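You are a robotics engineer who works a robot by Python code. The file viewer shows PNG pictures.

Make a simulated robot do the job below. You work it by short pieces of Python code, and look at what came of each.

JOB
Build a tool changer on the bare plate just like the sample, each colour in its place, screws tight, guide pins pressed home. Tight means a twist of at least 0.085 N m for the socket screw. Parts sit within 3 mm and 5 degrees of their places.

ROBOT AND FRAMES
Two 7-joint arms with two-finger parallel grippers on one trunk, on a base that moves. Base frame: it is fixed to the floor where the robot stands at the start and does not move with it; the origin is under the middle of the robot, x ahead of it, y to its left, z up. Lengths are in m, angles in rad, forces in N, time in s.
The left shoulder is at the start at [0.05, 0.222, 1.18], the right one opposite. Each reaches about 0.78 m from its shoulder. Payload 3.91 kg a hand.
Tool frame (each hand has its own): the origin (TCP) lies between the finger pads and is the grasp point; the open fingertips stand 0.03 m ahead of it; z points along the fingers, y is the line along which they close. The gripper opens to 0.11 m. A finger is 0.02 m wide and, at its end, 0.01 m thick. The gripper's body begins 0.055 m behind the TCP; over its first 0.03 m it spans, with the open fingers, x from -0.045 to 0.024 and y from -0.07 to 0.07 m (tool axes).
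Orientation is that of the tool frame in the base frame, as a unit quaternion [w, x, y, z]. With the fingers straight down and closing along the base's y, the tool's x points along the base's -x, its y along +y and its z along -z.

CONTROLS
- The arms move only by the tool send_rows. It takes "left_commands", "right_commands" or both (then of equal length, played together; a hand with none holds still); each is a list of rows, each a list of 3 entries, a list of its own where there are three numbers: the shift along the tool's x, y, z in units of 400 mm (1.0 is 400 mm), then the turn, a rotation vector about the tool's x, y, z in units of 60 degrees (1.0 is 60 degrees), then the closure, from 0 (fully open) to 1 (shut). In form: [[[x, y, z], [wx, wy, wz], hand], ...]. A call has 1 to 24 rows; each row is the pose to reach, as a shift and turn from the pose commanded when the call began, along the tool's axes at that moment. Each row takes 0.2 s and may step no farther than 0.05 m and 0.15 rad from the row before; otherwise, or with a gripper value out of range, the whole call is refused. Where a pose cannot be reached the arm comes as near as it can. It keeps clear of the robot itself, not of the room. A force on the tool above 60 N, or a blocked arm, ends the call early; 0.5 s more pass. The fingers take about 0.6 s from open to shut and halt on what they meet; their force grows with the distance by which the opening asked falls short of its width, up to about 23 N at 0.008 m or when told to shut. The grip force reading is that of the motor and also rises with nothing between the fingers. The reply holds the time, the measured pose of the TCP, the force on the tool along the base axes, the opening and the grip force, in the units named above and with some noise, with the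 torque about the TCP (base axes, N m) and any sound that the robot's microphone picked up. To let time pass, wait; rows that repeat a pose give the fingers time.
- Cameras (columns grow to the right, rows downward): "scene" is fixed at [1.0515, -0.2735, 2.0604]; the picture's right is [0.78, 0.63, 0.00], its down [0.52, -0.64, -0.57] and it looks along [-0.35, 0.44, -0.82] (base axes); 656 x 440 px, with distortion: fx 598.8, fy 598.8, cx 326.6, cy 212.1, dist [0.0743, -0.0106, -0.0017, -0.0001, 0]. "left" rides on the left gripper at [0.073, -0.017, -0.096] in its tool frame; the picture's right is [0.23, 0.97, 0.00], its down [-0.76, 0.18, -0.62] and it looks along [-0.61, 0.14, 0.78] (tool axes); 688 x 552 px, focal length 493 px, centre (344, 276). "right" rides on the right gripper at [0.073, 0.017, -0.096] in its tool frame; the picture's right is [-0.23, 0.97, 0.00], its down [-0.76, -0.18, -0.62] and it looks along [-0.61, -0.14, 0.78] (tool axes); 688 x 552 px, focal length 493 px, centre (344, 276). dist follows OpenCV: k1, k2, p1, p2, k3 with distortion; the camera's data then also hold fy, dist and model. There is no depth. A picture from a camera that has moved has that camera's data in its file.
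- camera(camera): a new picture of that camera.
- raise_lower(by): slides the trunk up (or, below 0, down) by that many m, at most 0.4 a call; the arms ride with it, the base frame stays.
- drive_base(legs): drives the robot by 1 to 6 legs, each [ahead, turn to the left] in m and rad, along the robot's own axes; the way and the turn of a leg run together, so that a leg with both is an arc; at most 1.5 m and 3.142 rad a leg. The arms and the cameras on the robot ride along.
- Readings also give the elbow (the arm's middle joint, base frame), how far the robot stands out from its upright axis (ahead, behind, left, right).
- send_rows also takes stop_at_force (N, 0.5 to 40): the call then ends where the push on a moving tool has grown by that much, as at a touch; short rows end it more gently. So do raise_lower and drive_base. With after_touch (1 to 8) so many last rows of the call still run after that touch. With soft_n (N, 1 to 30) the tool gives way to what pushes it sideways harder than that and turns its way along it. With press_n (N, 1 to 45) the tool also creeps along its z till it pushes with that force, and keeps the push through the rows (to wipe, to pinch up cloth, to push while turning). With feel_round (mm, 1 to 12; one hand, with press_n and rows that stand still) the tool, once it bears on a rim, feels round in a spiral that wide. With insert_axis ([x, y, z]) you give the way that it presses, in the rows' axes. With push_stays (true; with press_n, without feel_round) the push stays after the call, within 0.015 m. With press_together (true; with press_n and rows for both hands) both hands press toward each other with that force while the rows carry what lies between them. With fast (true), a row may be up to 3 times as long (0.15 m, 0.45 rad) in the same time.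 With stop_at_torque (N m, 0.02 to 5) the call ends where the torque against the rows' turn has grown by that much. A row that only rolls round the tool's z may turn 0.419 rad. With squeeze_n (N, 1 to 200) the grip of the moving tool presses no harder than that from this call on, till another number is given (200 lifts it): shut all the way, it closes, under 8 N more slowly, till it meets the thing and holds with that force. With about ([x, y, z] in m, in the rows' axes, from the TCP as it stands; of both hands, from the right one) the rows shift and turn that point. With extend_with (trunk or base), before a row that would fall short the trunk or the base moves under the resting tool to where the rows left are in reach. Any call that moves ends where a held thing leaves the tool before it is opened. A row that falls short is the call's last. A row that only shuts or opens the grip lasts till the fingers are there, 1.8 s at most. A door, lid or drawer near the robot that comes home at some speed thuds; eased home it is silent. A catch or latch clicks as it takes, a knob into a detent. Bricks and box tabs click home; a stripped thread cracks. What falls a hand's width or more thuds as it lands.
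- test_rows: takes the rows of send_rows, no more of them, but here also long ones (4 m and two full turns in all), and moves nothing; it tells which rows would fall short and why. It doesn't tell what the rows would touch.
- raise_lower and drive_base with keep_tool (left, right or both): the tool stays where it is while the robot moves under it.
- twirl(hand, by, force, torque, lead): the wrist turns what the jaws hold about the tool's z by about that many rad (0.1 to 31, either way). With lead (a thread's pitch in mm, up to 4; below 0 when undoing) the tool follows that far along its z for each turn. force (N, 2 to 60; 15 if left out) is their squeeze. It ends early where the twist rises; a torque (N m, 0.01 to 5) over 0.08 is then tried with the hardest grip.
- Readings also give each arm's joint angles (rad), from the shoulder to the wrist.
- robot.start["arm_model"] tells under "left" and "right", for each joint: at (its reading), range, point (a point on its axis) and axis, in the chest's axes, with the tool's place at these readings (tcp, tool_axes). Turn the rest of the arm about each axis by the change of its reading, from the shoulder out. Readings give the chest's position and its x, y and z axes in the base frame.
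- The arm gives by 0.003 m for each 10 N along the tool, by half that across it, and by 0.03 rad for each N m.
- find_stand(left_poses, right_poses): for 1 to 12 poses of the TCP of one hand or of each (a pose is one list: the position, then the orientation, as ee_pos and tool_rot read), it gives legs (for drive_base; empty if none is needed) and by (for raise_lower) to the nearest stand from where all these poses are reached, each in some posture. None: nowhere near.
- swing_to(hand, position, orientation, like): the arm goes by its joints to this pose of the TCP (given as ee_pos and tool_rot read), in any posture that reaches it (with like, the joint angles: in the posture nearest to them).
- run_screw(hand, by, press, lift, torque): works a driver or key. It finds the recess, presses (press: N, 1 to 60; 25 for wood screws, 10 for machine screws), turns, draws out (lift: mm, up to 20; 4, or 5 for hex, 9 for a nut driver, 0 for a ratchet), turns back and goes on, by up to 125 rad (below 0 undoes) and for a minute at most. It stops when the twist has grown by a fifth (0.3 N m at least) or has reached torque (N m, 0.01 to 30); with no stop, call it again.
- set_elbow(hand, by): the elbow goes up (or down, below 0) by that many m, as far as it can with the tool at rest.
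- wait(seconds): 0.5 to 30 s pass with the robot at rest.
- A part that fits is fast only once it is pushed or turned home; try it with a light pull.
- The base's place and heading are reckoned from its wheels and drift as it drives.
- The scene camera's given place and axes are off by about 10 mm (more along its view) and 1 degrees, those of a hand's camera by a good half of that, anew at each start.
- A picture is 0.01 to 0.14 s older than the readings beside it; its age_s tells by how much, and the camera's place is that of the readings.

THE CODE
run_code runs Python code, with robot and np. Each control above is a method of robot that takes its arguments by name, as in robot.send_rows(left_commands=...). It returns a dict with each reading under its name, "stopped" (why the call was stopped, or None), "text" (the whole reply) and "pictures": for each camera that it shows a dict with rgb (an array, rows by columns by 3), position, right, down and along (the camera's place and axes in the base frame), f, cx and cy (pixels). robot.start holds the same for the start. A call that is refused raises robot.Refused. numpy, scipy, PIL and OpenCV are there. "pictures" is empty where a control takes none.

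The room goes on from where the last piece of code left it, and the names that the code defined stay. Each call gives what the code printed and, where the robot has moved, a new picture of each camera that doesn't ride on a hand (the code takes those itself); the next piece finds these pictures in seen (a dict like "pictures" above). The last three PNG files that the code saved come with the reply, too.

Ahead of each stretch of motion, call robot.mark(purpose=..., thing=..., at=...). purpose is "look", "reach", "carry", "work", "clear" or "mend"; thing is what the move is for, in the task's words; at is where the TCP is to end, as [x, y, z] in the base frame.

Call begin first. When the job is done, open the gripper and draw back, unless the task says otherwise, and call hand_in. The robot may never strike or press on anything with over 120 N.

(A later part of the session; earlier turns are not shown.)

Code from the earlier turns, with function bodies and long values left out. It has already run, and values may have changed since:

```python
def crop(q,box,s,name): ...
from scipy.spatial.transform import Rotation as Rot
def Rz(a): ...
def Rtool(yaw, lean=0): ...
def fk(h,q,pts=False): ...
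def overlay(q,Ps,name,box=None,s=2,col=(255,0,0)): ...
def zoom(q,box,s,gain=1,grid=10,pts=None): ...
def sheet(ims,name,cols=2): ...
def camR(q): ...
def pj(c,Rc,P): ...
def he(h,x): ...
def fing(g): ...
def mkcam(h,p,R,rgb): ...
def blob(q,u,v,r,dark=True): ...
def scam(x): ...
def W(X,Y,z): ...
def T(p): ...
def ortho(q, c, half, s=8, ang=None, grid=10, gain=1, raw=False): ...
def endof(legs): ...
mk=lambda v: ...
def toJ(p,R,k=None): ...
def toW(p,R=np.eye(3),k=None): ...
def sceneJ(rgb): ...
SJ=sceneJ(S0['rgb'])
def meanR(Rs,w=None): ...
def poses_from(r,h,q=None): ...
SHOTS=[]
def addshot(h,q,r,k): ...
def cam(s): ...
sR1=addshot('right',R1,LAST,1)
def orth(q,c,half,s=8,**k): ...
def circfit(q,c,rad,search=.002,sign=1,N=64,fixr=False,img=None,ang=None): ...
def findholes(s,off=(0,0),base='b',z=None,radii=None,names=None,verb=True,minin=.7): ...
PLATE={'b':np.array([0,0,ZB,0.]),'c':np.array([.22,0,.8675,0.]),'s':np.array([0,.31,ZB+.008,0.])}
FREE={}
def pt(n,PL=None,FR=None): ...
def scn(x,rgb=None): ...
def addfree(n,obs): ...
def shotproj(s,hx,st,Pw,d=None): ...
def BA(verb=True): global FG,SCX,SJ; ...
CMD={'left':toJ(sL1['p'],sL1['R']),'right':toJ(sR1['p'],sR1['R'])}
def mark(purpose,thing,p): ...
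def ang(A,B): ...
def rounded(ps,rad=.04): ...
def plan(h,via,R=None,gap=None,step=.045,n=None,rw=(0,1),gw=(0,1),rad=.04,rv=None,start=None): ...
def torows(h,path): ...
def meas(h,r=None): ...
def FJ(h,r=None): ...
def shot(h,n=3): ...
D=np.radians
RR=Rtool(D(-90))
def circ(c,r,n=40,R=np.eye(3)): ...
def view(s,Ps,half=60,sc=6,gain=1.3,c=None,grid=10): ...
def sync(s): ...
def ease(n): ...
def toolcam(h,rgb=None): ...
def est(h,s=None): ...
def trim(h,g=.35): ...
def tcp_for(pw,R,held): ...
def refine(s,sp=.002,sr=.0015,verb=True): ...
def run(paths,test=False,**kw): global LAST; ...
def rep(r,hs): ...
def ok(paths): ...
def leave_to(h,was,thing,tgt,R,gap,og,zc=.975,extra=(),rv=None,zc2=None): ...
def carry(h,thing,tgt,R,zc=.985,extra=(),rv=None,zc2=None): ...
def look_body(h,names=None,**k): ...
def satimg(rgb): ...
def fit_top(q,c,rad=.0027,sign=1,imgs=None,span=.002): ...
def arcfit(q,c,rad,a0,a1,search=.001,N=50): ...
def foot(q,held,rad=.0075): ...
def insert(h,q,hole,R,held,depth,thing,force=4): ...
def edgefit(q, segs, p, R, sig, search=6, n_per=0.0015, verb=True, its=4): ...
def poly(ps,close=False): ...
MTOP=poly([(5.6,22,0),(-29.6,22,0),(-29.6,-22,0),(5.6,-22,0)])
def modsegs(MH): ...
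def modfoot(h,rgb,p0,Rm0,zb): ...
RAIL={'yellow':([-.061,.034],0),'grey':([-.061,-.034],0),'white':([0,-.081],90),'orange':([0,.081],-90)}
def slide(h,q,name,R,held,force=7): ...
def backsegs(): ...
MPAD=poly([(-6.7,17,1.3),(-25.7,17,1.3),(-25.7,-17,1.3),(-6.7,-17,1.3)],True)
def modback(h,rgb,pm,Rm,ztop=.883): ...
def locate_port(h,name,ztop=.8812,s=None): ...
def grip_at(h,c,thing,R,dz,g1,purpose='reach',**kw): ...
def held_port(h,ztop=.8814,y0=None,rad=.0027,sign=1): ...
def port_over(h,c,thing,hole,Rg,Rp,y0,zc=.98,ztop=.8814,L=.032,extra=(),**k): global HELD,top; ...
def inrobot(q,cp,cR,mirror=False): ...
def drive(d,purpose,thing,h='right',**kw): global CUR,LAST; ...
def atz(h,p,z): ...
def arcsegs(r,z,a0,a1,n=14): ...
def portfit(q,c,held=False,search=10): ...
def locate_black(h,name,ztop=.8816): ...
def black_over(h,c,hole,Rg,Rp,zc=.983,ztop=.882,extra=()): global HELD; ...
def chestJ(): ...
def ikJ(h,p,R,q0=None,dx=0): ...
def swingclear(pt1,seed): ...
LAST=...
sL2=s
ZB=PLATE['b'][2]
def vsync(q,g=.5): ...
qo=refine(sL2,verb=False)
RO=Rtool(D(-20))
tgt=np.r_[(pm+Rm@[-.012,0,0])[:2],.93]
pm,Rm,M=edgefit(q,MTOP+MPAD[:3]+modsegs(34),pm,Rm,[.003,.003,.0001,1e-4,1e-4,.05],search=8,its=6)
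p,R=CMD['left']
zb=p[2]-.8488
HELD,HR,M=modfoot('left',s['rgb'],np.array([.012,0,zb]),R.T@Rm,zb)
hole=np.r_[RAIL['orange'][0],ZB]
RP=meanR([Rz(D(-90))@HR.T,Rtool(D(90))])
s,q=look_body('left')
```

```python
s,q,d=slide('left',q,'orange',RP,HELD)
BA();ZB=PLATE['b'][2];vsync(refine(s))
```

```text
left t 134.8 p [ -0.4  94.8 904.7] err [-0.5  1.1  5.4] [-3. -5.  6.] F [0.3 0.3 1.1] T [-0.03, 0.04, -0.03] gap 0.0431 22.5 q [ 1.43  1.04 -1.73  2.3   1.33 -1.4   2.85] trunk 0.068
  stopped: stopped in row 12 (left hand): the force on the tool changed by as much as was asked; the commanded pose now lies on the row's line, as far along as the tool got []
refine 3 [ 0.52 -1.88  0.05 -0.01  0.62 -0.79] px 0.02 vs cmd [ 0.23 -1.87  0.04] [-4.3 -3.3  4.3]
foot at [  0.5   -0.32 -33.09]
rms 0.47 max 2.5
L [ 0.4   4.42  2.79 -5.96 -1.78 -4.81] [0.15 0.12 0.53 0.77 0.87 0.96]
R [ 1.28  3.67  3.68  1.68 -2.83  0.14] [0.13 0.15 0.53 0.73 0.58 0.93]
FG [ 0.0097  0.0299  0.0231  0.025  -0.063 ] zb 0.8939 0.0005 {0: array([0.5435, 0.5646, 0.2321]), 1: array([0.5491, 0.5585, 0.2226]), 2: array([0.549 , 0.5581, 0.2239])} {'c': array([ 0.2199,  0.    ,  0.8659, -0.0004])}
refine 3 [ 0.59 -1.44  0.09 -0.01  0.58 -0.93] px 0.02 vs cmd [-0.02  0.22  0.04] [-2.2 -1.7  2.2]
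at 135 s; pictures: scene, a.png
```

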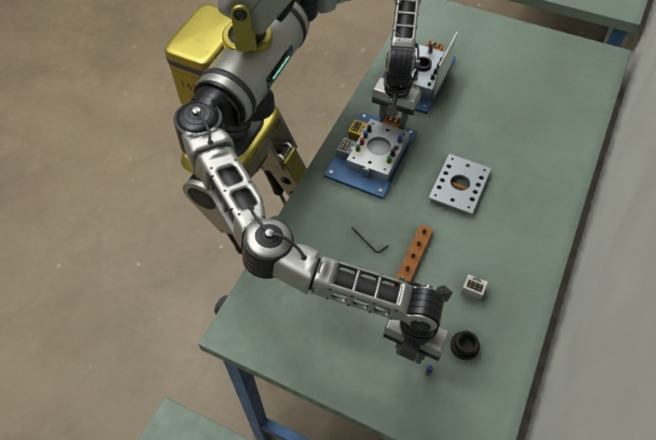

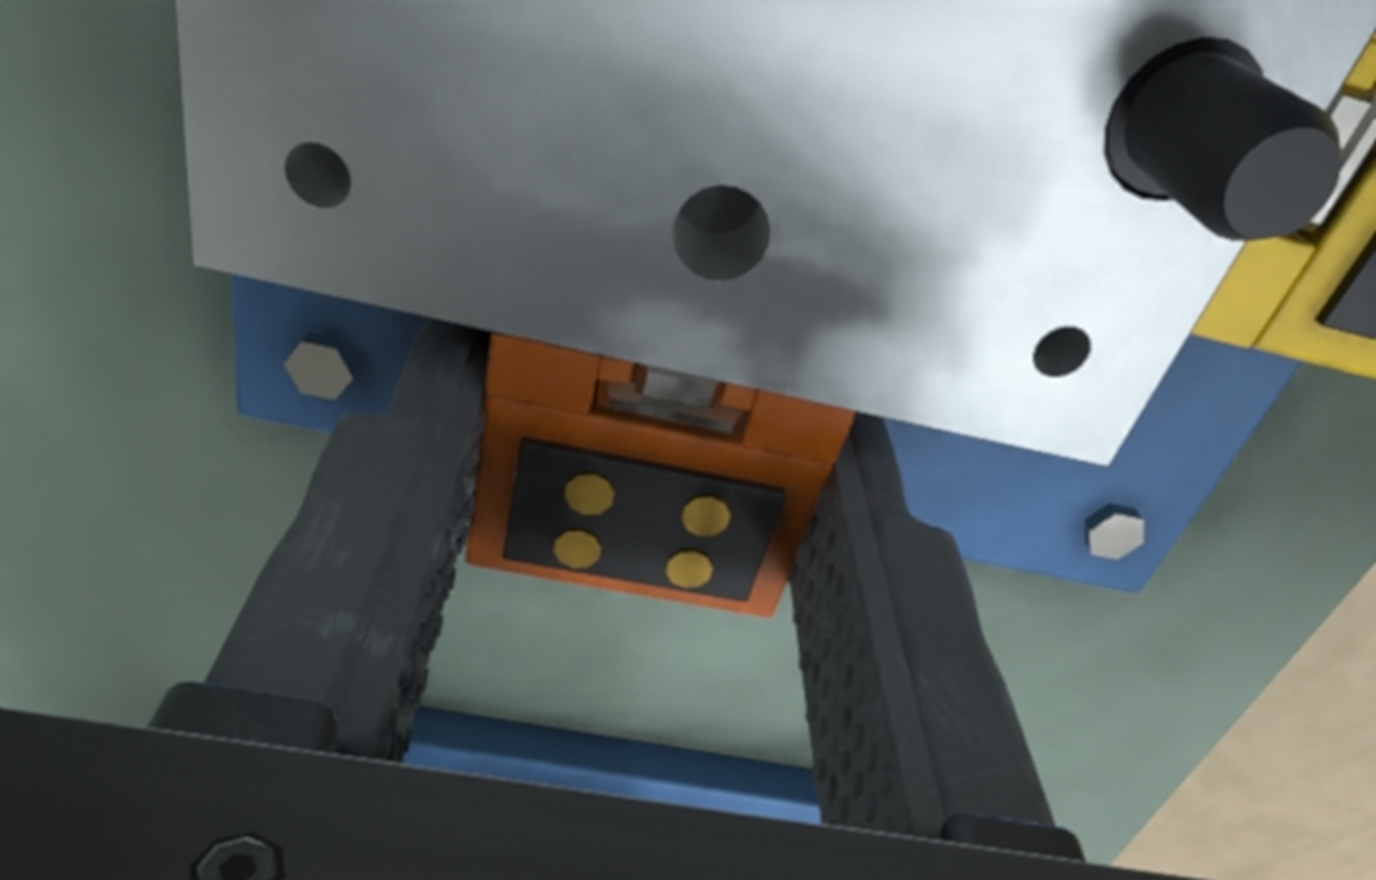

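```python
r=leave_to('left','orange module','cover plate',np.array([.19,.16,.964]),Rtool(D(-15)),.07,.056,zc=.965)
r=drive(.045,'reach','blue port')
s,c=locate_port('right','blue2',ztop=.8818)
sl=shot('left');crop(sl,(0,0,688,552),1,'b.png')
```

```text
every row is in reach
left t 135.3 p [ -0.5  94.7 904.7] err [-0.9  0.9  0.5] [ 0. -3.  3.] F [ 0.7 -1.  -0.3] T [-0.03, -0.01, 0.03] gap 0.0565 0.0 q [ 1.43  1.04 -1.73  2.3   1.33 -1.4   2.85] trunk 0.068
left t 139.7 p [189.3 161.7 964.9] err [-0.7  1.7  0.9] [2. 1. 2.] F [ 0.3 -0.4  0.8] T [-0.01, -0.03, 0.01] gap 0.0694 0.0 q [ 1.56  0.82 -1.62  1.48  1.57 -1.52  0.39] trunk 0.068
left t 140.9 p [234.  162.7 964. ] err [-1.   2.2  0. ] [4. 1. 2.] F [-0.1 -0.6 -0.4] T [0.0, 0.0, 0.01] gap 0.0694 0.0 q [ 1.56  0.82 -1.62  1.48  1.57 -1.52  0.39] trunk 0.068
right t 140.9 p [ 311.3 -478.8  930.9] err [-1.2 -1.   0.9] [-3.  0.  1.] F [-0.3 -0.   0.5] T [-0.01, -0.02, 0.02] gap 0.0307 0.0 q [ 1.52  0.7  -1.69  0.86 -1.5   1.44 -1.4 ] trunk 0.068
chest [-0.2693 -0.11    1.1728]
blue2 (array([ 0.3123, -0.4787,  0.8818]), np.float64(0.0026272587526145774), np.float64(1.0)) off [  1.9  -0.3 -48.6]
at 141 s; pictures: scene, a.png, b.png
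```

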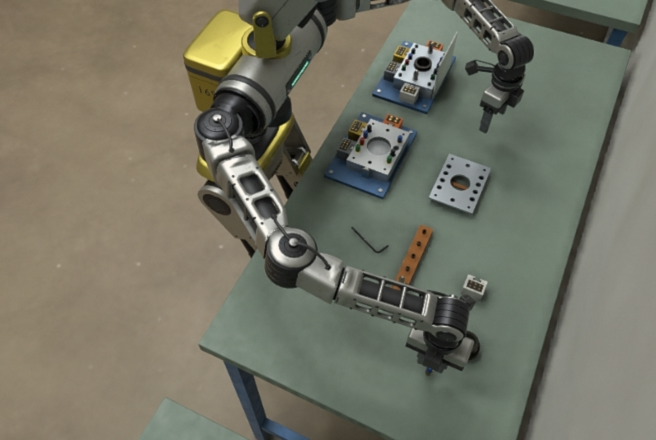

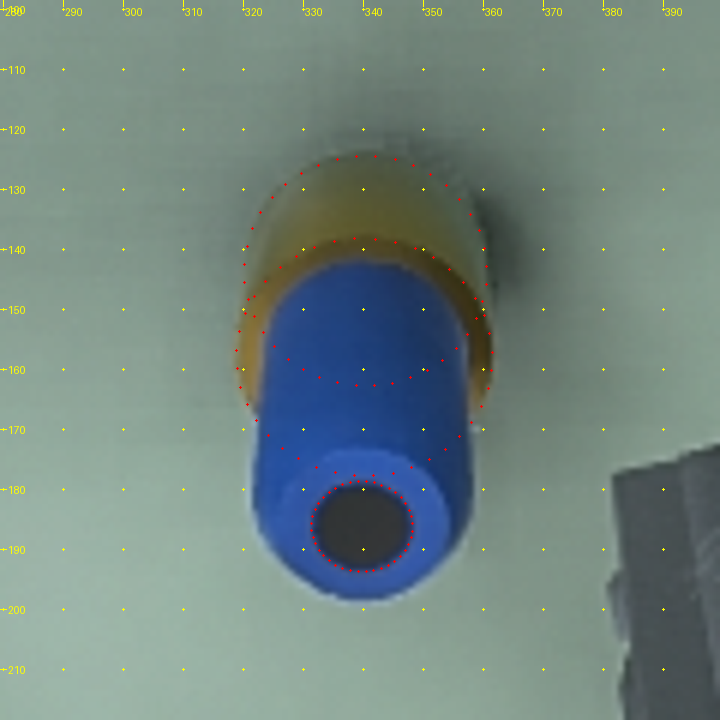

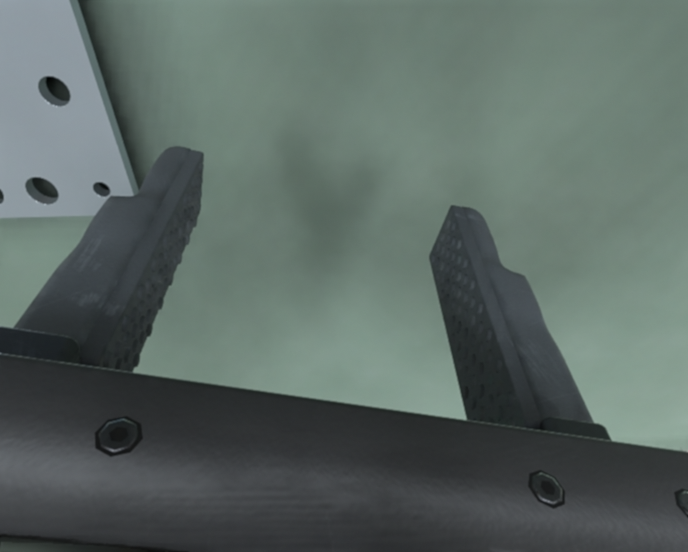

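```python
qq=refine(SHOTS[6],verb=False);print(circfit(qq,[0,0,ZB],.0297,.0015))
s,q=port_over('right',c,'blue port','f2',RR,RR,-.0002,zc=.983,ztop=.8818)
print(list(s['obs']))
```

```text
(array([-0.    ,  0.0001,  0.8939]), np.float64(0.030383497884058457), np.float64(0.828125))
right t 142.5 p [ 312.3 -477.4  899.5] err [-0.   1.3  1.2] [-3.  0.  3.] F [-0.1  0.7 -0.2] T [-0.01, 0.04, -0.01] gap 0.0106 23.2 q [ 1.46  0.67 -1.69  0.8  -1.5   1.38 -1.43] trunk 0.068
held top [-1.46 -0.34 16.8 ] (np.float64(0.0024060636317374097), np.float64(1.0)) uv [332.2283 249.0769] [-0.96 -0.2  16.08]
every row is in reach
right t 146.5 p [ 44.4  14.5 946. ] err [ 2.1  1.1 -1.7] [-3.  0.  3.] F [0.1 0.5 0.5] T [-0.04, 0.03, 0.0] gap 0.0106 22.6 q [ 1.58 -0.13 -1.7   1.61 -1.56  1.44  0.18] trunk 0.068
refine 3 [-0.55  0.12  0.69 -0.19  0.24 -0.12] px 0.03 vs cmd [ 1.89  0.19 -0.96] [-2.7  1.   2.9]
foot shift [0.14 0.64 0.  ] 0.98
[-0.0008 -0.0002  0.0488] [1.9813 0.6971 4.0439]
['b:snr', 'b:sfl', 'b:pl']
at 147 s; pictures: scene, b.png, a.png
```

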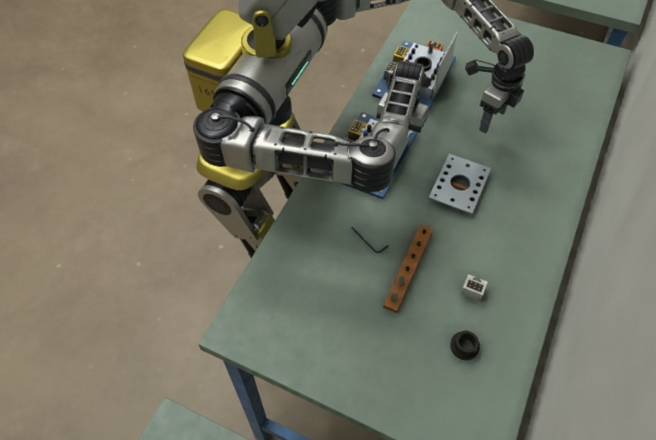

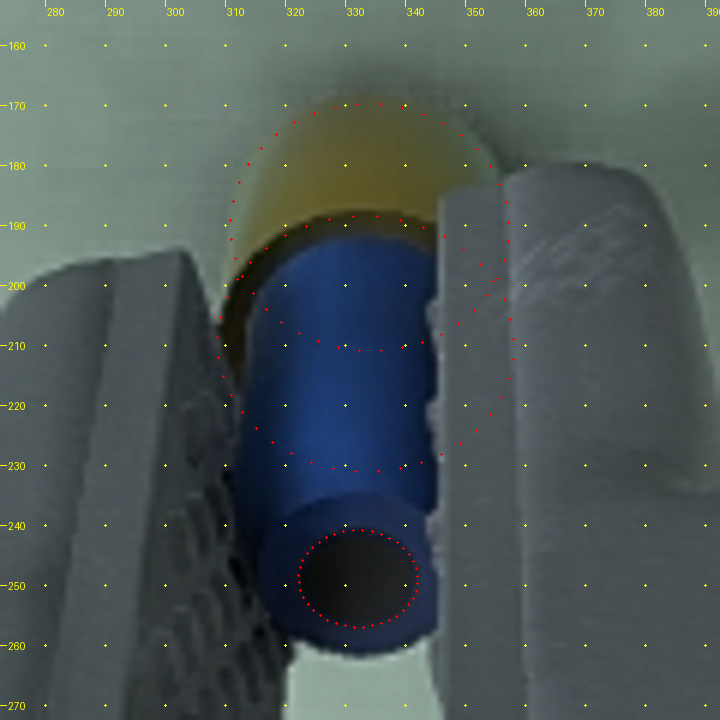

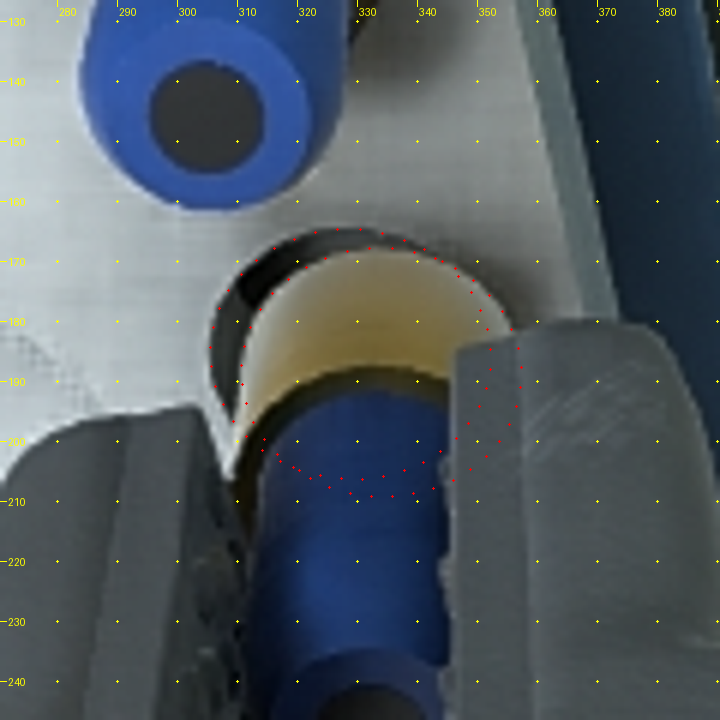

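```python
s,q,d=insert('right',q,pt('b:f2'),RR,HELD,.012,'blue port',force=7)
c=FREE['ring'];print(c)
def ringc(c,H=.029,F=.012): return [circ(c,.0175),circ(c-[0,0,.002],.024),circ(c-[0,0,H-F],.03),circ(c-[0,0,H],.03)]
c=np.r_[c[:2],.8785]
sheet([view(refine(sR1,verb=False),ringc(c),35,9,1.8),view(SJ,ringc(c),25,12,1.8)],'b.png')
print(ikJ('right',c+[0,0,.018],Rtool(D(-15),.15)),ikJ('right',[.338,-.262,.893],RR),ikJ('right',[0,-.093,.904],RR),ikJ('right',[0,0,.93],Rtool(D(-10),.15)))
```

```text
right t 148.4 p [ 42.3  12.3 930.7] err [ 0.1 -0.5  1.5] [-2. -1. -3.] F [-0.1 -0.2 -0.2] T [-0.04, 0.04, -0.01] gap 0.0106 23.0 q [ 1.56 -0.13 -1.74  1.61 -1.59  1.41  0.2 ] trunk 0.068
refine 3 [ 0.02  0.03 -0.51  0.52 -0.17 -0.52] px 0.02 vs cmd [-0.1  -0.07  0.91] [ 0.  -1.9 -3.5]
foot at [ -0.01  -0.07 -12.59]
[ 0.3628 -0.394   0.8779]
(array([ 1.4624,  0.4642, -1.7203,  0.7307, -1.5693,  1.2384, -2.5806]), np.float64(0.00010095252607984049), np.float64(0.0005834635273243856)) (array([ 1.4496,  0.2162, -1.6964,  0.6747, -1.5268,  1.3836, -1.0969]), np.float64(7.528351978527106e-05), np.float64(0.00038889156582029593)) (array([ 1.5432,  0.177 , -1.8356,  2.0747, -1.7275,  1.3491,  0.36  ]), np.float64(1.2191038209035671e-05), np.float64(7.770154586743562e-05)) (array([ 1.6595, -0.1849, -1.8127,  1.8236, -1.6742,  1.3874, -0.9318]), np.float64(1.330069680185433e-05), np.float64(0.00013572215609623195))
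at 148 s; pictures: scene, a.png, b.png
```

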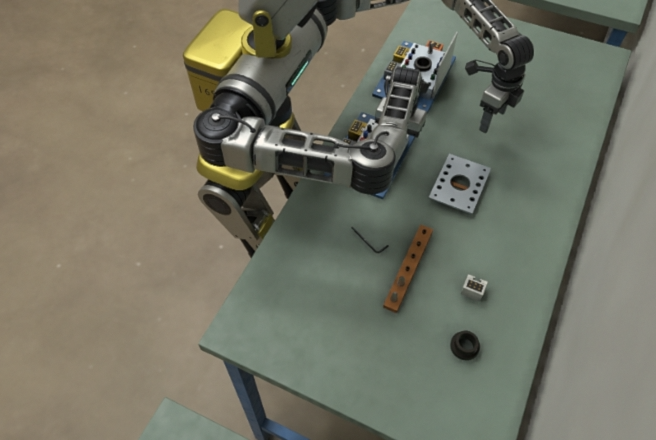

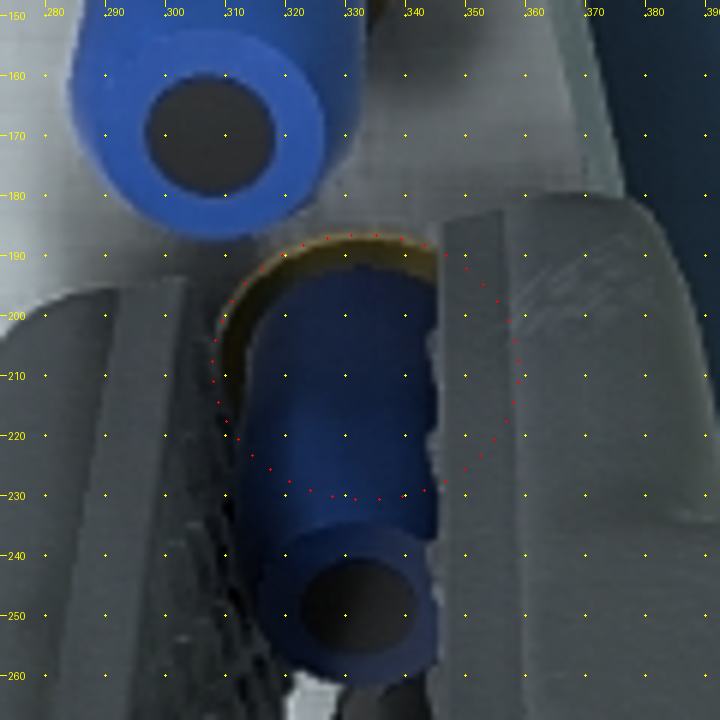

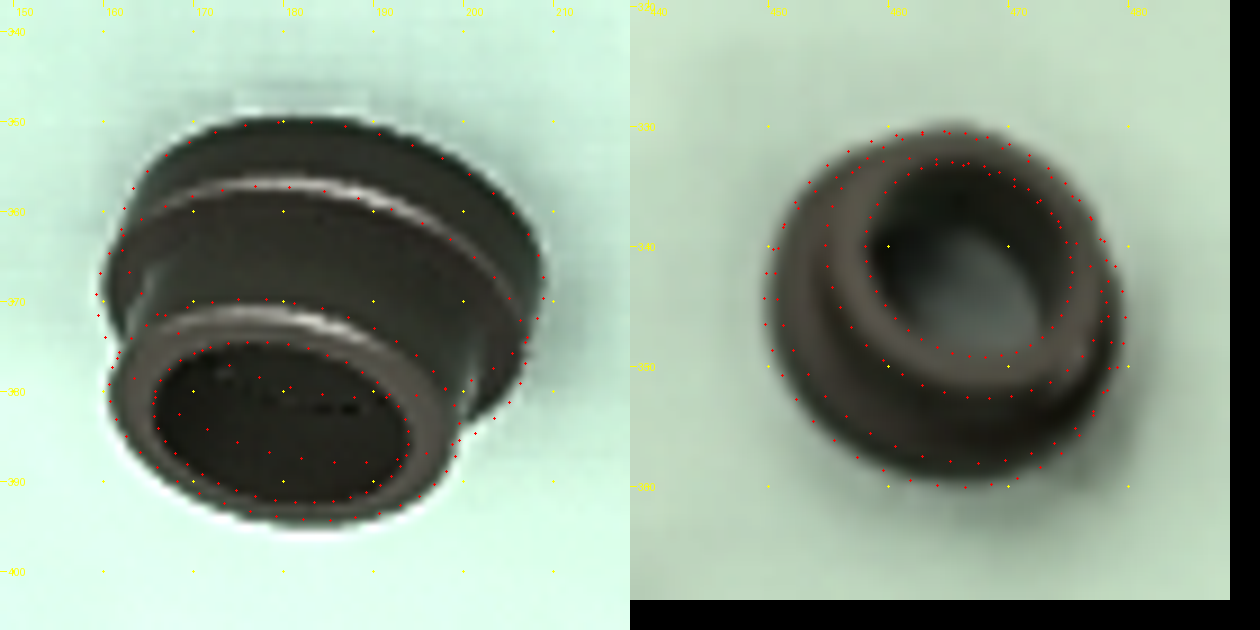

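```python
BA(False);ZB=PLATE['b'][2];vsync(refine(s))
RG=Rtool(D(-15),.14);c=np.r_[FREE['ring'][:2],.8795];gp=c-[0,0,.006]
r=leave_to('right','blue port','ring',gp-RG[:,2]*.024+[0,0,.03],RG,.068,.022,zc=.968)
s=shot('right');trim('right');q=mkcam('right',*CMD['right'],s['rgb'])
def ringfit(q,c,search=10,z=1e-5):
    d=q['position']-c;a=np.degrees(np.arctan2(d[1],d[0]))
    segs=arcsegs(30,-30,a-55,a+55,40)+arcsegs(17.5,0,a-150,a+150,40)
    p,R,M=edgefit(q,segs,np.array(c),np.eye(3),[.005,.005,z,1e-5,1e-5,1e-5],search=search,its=6);return p,M
c,M=ringfit(q,c);print(c);view(q,[M]+ringc(c,.03),120,4.5,1.8).save('a.png')
```

```text
refine 3 [ 0.29 -0.05 -0.52  0.53 -0.17 -0.21] px 0.02 vs cmd [-0.   -0.   -0.01] [ 0.  -1.  -1.8]
every row is in reach
right t 148.9 p [ 42.   12.5 930.7] err [-0.  -0.2  0.6] [-3. -1. -1.] F [ 0.5  0.8 -0.4] T [0.0, 0.02, 0.0] gap 0.0214 0.1 q [ 1.56 -0.13 -1.74  1.61 -1.59  1.41  0.2 ] trunk 0.068
right t 152.6 p [ 358.2 -395.1  926.3] err [-1.4 -2.  -1. ] [-1.  0. -3.] F [ 0.1 -0.  -0.4] T [0.02, 0.02, -0.02] gap 0.067 0.0 q [ 1.51  0.5  -1.69  0.8  -1.59  1.31 -2.56] trunk 0.068
edgefit [0.91 0.92 0.   0.   0.   0.  ] inl 0.72
[ 0.3637 -0.3931  0.8795]
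at 153 s; pictures: scene, a.png
```

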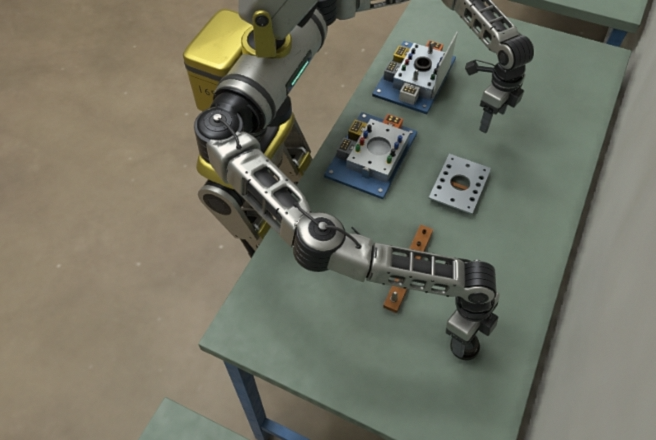

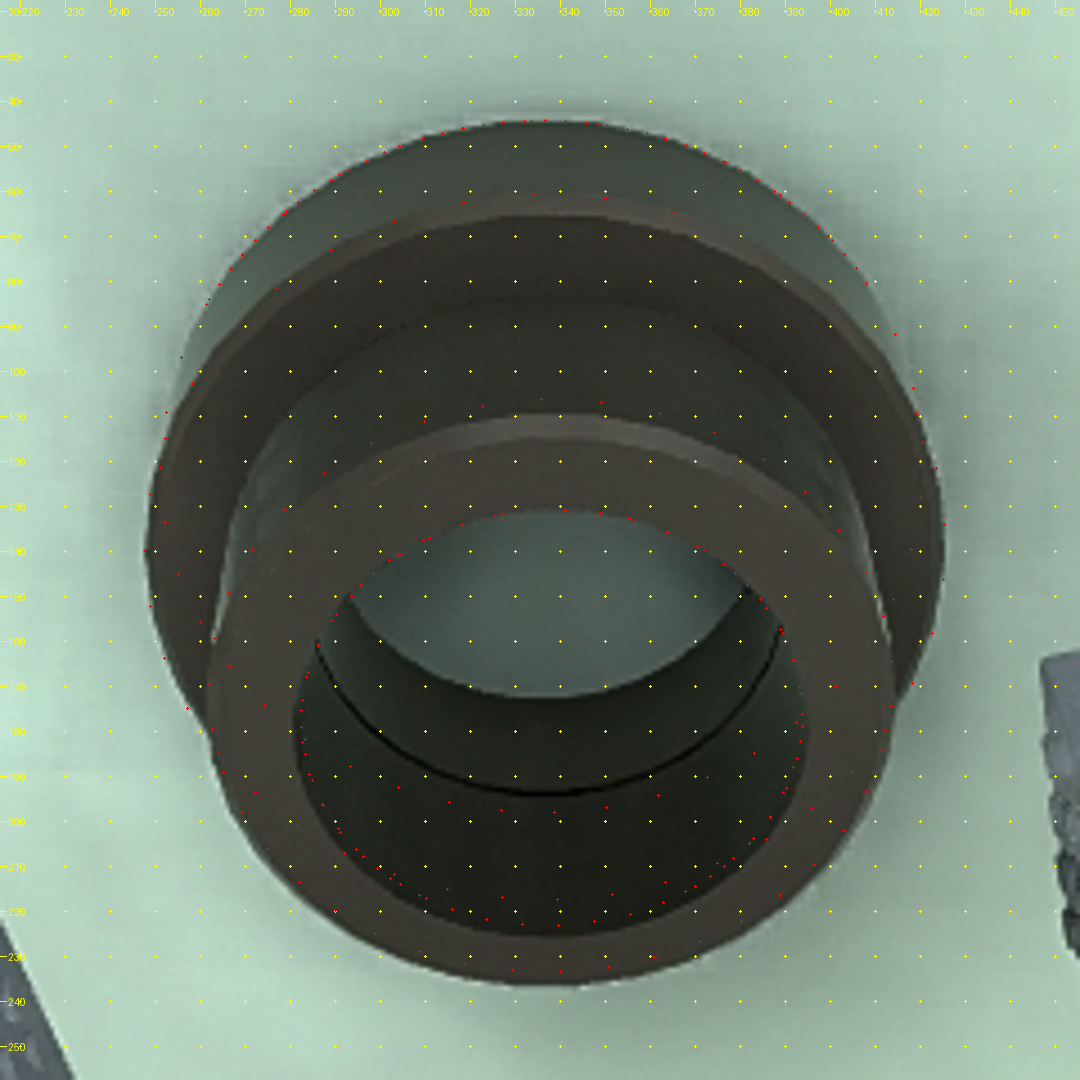

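```python
def ringfit(q,c,search=10,z=1e-5):
    d=q['position']-c;a=np.degrees(np.arctan2(d[1],d[0]))
    segs=arcsegs(30,-30,a-55,a+55,40)+arcsegs(18,0,a-150,a+150,40)
    p,R,M=edgefit(q,segs,np.array(c),np.eye(3),[.005,.005,z,1e-5,1e-5,1e-5],search=search,its=6);return p,M
c,M=ringfit(q,c,4)
r=grip_at('right',c-[0,0,.0065],'ring',RG,.024,.058)
s=shot('right');p,R=CMD['right'];q=mkcam('right',p,R,s['rgb']);c,M=ringfit(q,c,6);print(ringfit(q,c,3,.003)[0],c);HELD=R.T@(c-[0,0,.03]-p);print(HELD)
view(q,[M],130,3,1.8).save('b.png');assert abs(LAST['right_finger_gap']-.047)<.002
RP=Rz(D(7))@R
r=carry('right','ring',tcp_for([0,0,ZB+.007],RP,HELD),RP,zc=.99)
s,q=look_body('right');HELD=foot(q,HELD,.03);print((q['p']+q['R']@HELD-[0,0,ZB])*1e3)
overlay(q,np.vstack([circ([0,0,ZB],.0304,80),circ(q['p']+q['R']@HELD,.03)]),'a.png')
```

```text
edgefit [ 0.02 -0.    0.    0.    0.   -0.  ] inl 0.57
right t 154.5 p [ 360.1 -393.   897. ] err [-0.4 -0.8  0.2] [-1.  0. -1.] F [-0.5  0.4 -0.5] T [-0.03, 0.02, -0.01] gap 0.0462 23.6 q [ 1.45  0.46 -1.69  0.73 -1.59  1.26 -2.58] trunk 0.068
edgefit [-0.98 -0.16  0.    0.    0.    0.  ] inl 0.56
edgefit [-0.28  0.15  0.74  0.    0.    0.  ] inl 0.8
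[ 0.3625 -0.3931  0.8802] [ 0.3628 -0.3933  0.8795]
[ 0.0044 -0.0001  0.0469]
every row is in reach
right t 158.4 p [ -2.7   2.3 949.3] err [-0.5  1.8  1.4] [ 5.  1. -0.] F [ 0.8  0.  -3.1] T [0.04, -0.01, 0.0] gap 0.0462 23.4 q [ 1.65 -0.17 -1.74  1.84 -1.66  1.46 -0.97] trunk 0.068
refine 4 [-0.46 -0.89 -0.53 -0.54  0.25  0.63] px 0.01 vs cmd [-1.24  0.96  0.48] [3.7 0.4 0.5]
foot shift [-0.04  0.03  0.  ] 0.76
[-1.3009  1.1626  7.4827]
at 158 s; pictures: scene, b.png, a.png
```

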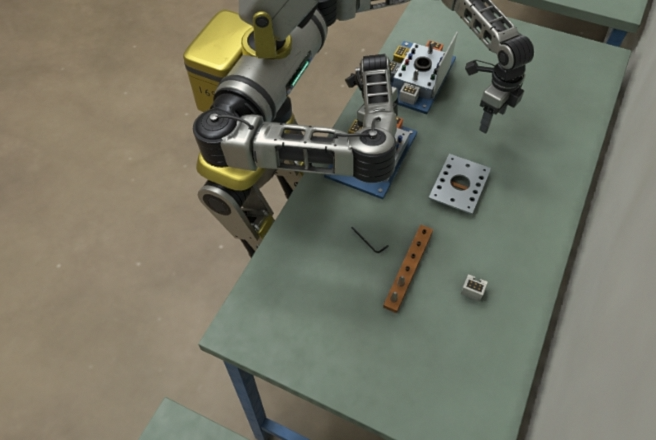

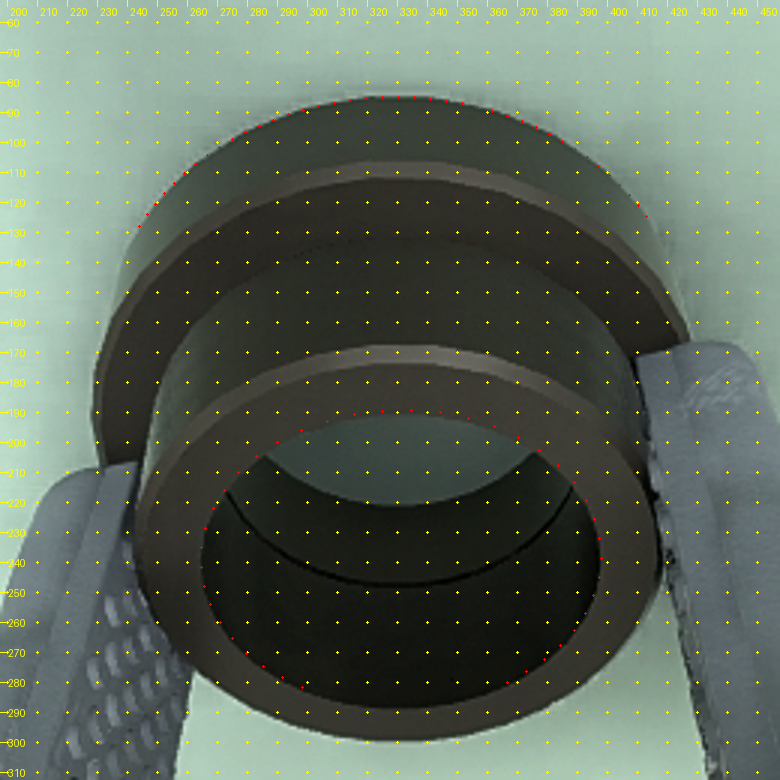

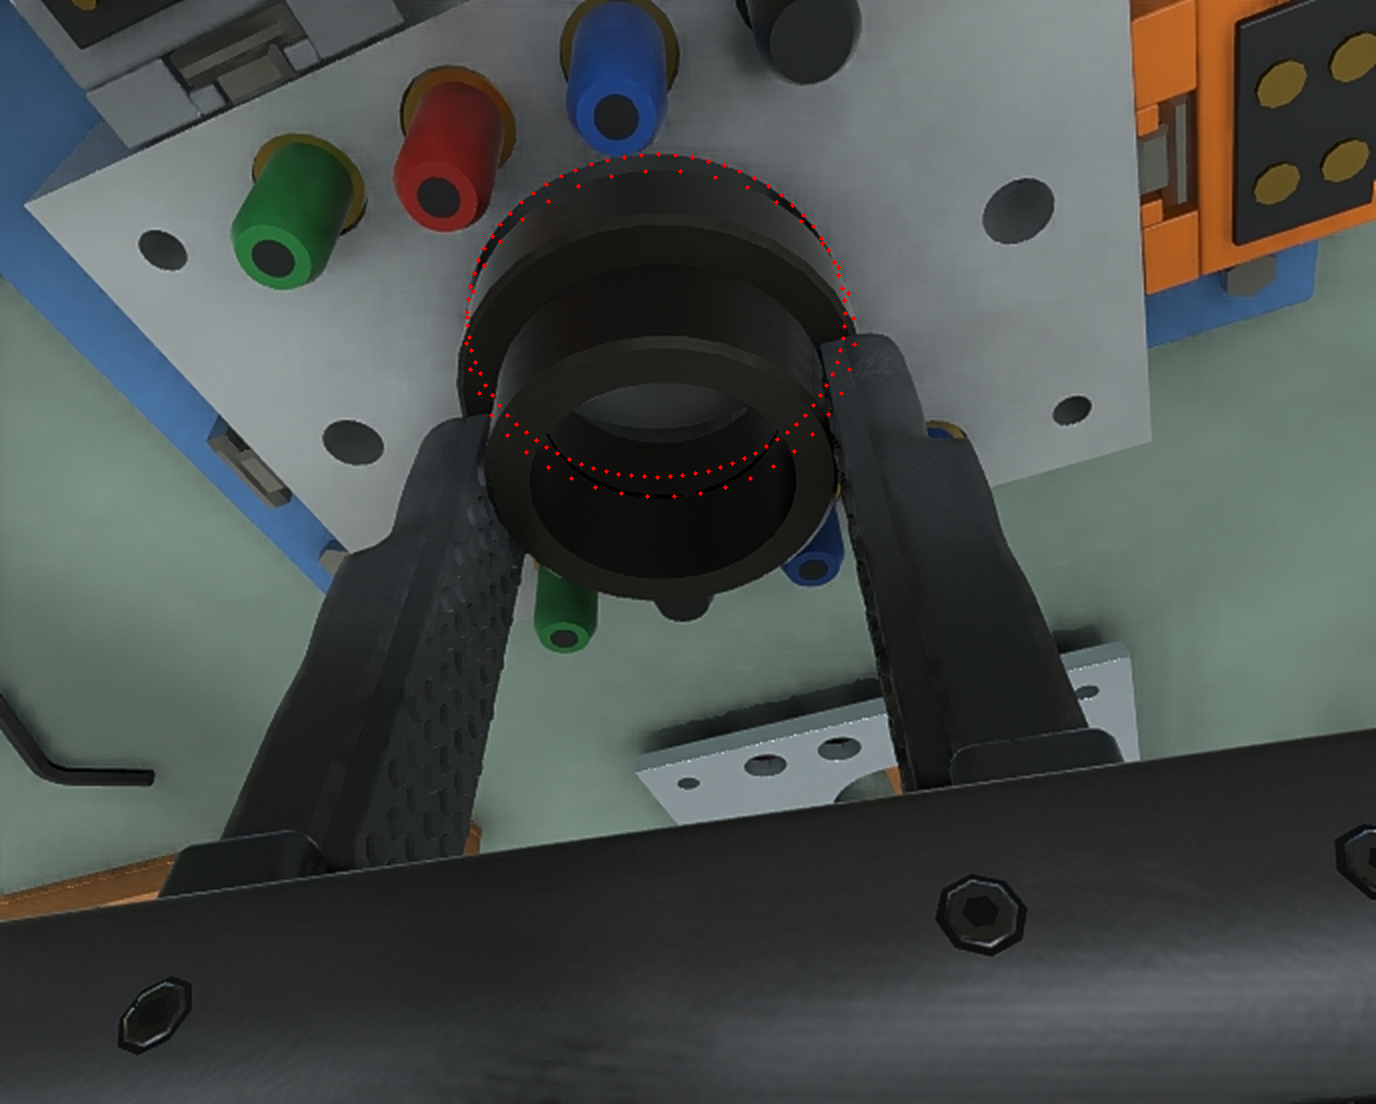

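```python
HELD=atz('right',HELD,HELD[2]-.0005)
s,q,d=insert('right',q,np.array([0,0,ZB]),RP,HELD,.013,'ring',force=8)
crop(s,(0,0,688,440),2,'a.png')
```

```text
right t 160.7 p [ -0.3   0.6 928.5] err [1.5 0.3 2.6] [ 5.  1. -0.] F [ 0.3  1.  -3.6] T [-0.01, 0.05, 0.01] gap 0.0462 22.5 q [ 1.62 -0.17 -1.78  1.83 -1.7   1.42 -0.97] trunk 0.068
  stopped: stopped in row 7 (right hand): the force on the tool changed by as much as was asked; the commanded pose now lies on the row's line, as far along as the tool got []
refine 4 [-1.2  -1.08 -0.07 -1.09  0.48  1.24] px 0.02 vs cmd [-0.53 -1.12 -0.54] [3.6 0.8 0.9]
foot at [  0.15  -0.58 -12.08]
at 161 s; pictures: scene, a.png
```

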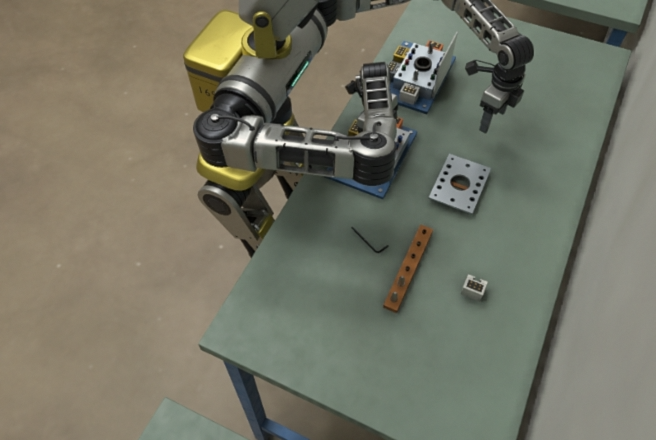

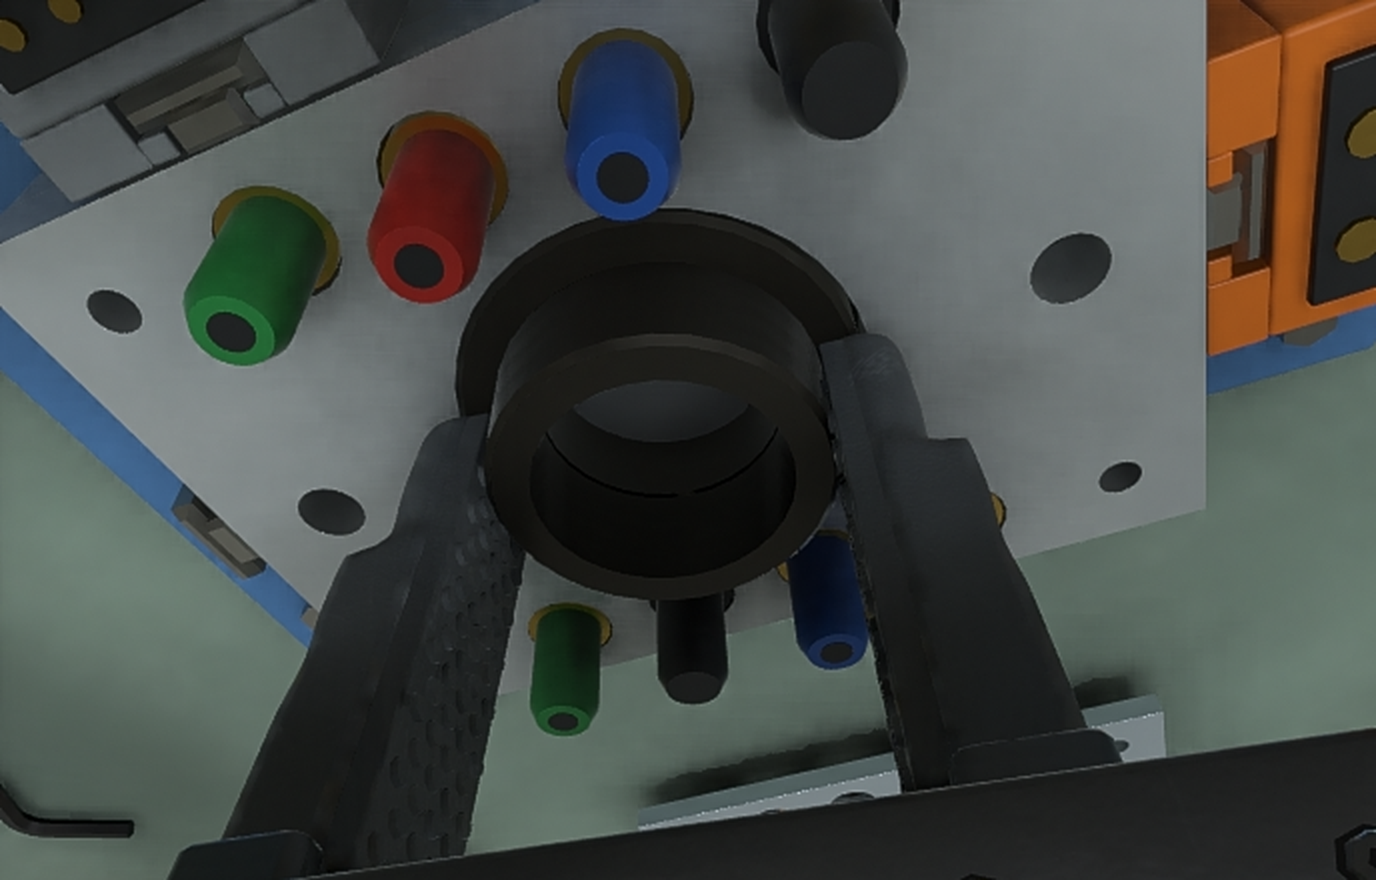

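```python
CMD['right']=(q['p'],CMD['right'][1])
Rm=Rz(D(90.5));pm=np.r_[FREE['white'][:2],.8833]+Rm@[.0162,0,0];tgt=np.r_[(pm+Rm@[-.012,0,0])[:2],.93]
r=leave_to('right','ring','white module',tgt,RR,.066,.058,zc=.968)
s=shot('right');trim('right');q=mkcam('right',*CMD['right'],s['rgb'])
pm,Rm,M=edgefit(q,MTOP+MPAD[:3]+modsegs(34),pm,Rm,[.003,.003,.0001,1e-4,1e-4,.05],search=8,its=6);print(pm,Rot.from_matrix(Rm).as_rotvec(degrees=True),q['p'])
view(q,[M],100,4,1).save('a.png')
```

```text
every row is in reach
right t 161.4 p [ -1.5  -1.5 928.8] err [ 0.1 -1.   0.4] [ 1.  1. -1.] F [ 0.2 -0.5  0.7] T [-0.03, -0.02, 0.0] gap 0.0582 0.0 q [ 1.62 -0.16 -1.78  1.83 -1.7   1.42 -0.97] trunk 0.068
right t 165.3 p [ 338.  -262.4  931.7] err [-0.  -0.2  1.7] [ 0.  3. -3.] F [-0.6  0.5 -0.1] T [-0.06, 0.0, 0.01] gap 0.0644 0.0 q [ 1.52  0.24 -1.69  0.73 -1.5   1.45 -1.07] trunk 0.068
edgefit [-0.2  -0.   -1.41  0.   -0.01 -0.95] inl 0.59
[ 0.3378 -0.2502  0.8819] [-0.0003 -0.0006 90.4455] [ 0.3379 -0.2621  0.9308]
at 165 s; pictures: scene, a.png
```

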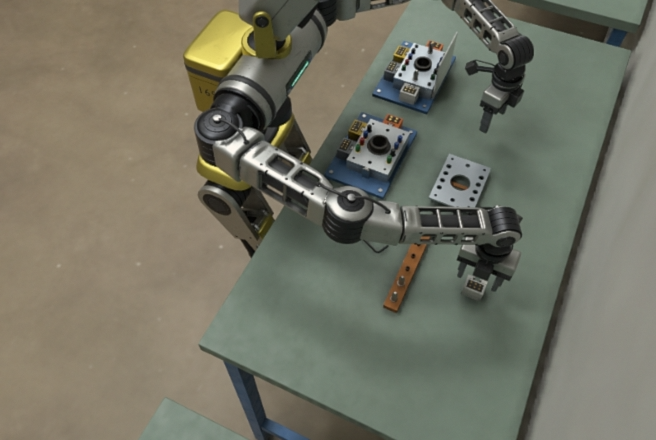

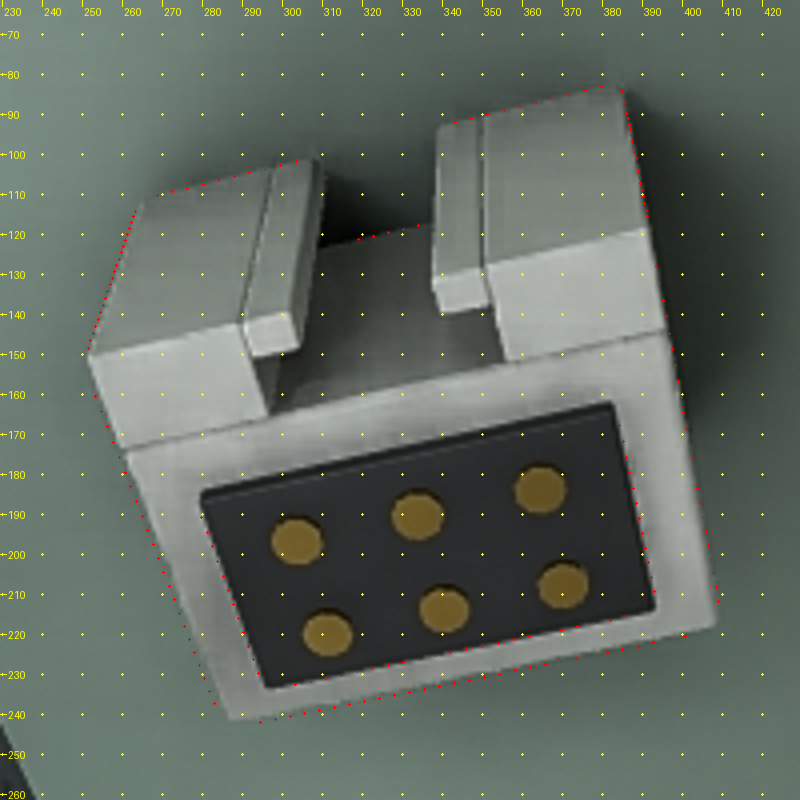

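```python
RG=Rtool(D(-89.55))
r=grip_at('right',pm+Rm@[-.0115,0,0],'white module',RG,.011,.054);assert abs(LAST['right_finger_gap']-.043)<.001
s=shot('right');p,R=CMD['right'];zb=p[2]-.8488
HELD,HR,M=modfoot('right',s['rgb'],np.array([.012,0,zb]),R.T@Rm,zb);print(HELD);view(toolcam('right',s['rgb']),[M],100,4,1).save('b.png')
hole=np.r_[RAIL['white'][0],ZB];RP=meanR([Rz(D(90))@HR.T,RR]);print(Rot.from_matrix(RP@RR.T).as_rotvec())
r=carry('right','white module',tcp_for(hole+[0,-.001,.007],RP,HELD),RP,zc=.975)
s,q=look_body('right');print((q['p']+q['R']@HELD-hole)*1e3)
overlay(q,[hole+[y,x,0] for x in(-.0008,.0008) for y in (-.0078,.0078)],'a.png')
```

```text
right t 167.3 p [ 338.2 -262.2  893. ] err [ 0.3 -0.5  0.1] [2. 1. 0.] F [-0.5  0.1 -0.1] T [-0.01, 0.01, 0.02] gap 0.0436 22.9 q [ 1.46  0.22 -1.7   0.68 -1.52  1.39 -1.1 ] trunk 0.068
edgefit [-0.19 -0.13  0.   -0.78  2.1  -7.17] inl 0.87
[ 0.0118 -0.0001  0.0442]
[-0.0008  0.0005 -0.0037]
every row is in reach
right t 170.4 p [ -0.4 -93.6 945.1] err [-0.5  0.1  0. ] [ 0. -6.  2.] F [-0.4  0.6 -0.4] T [0.0, 0.02, 0.02] gap 0.0432 22.7 q [ 1.63  0.19 -1.75  2.11 -1.61  1.4   0.36] trunk 0.068
refine 3 [ 0.01  0.59 -0.87 -0.01  0.26  0.81] px 0.02 vs cmd [-0.5   0.83 -0.86] [-0.3 -5.6  4. ]
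[-0.2988 -0.1891  6.1383]
at 170 s; pictures: scene, b.png, a.png
```

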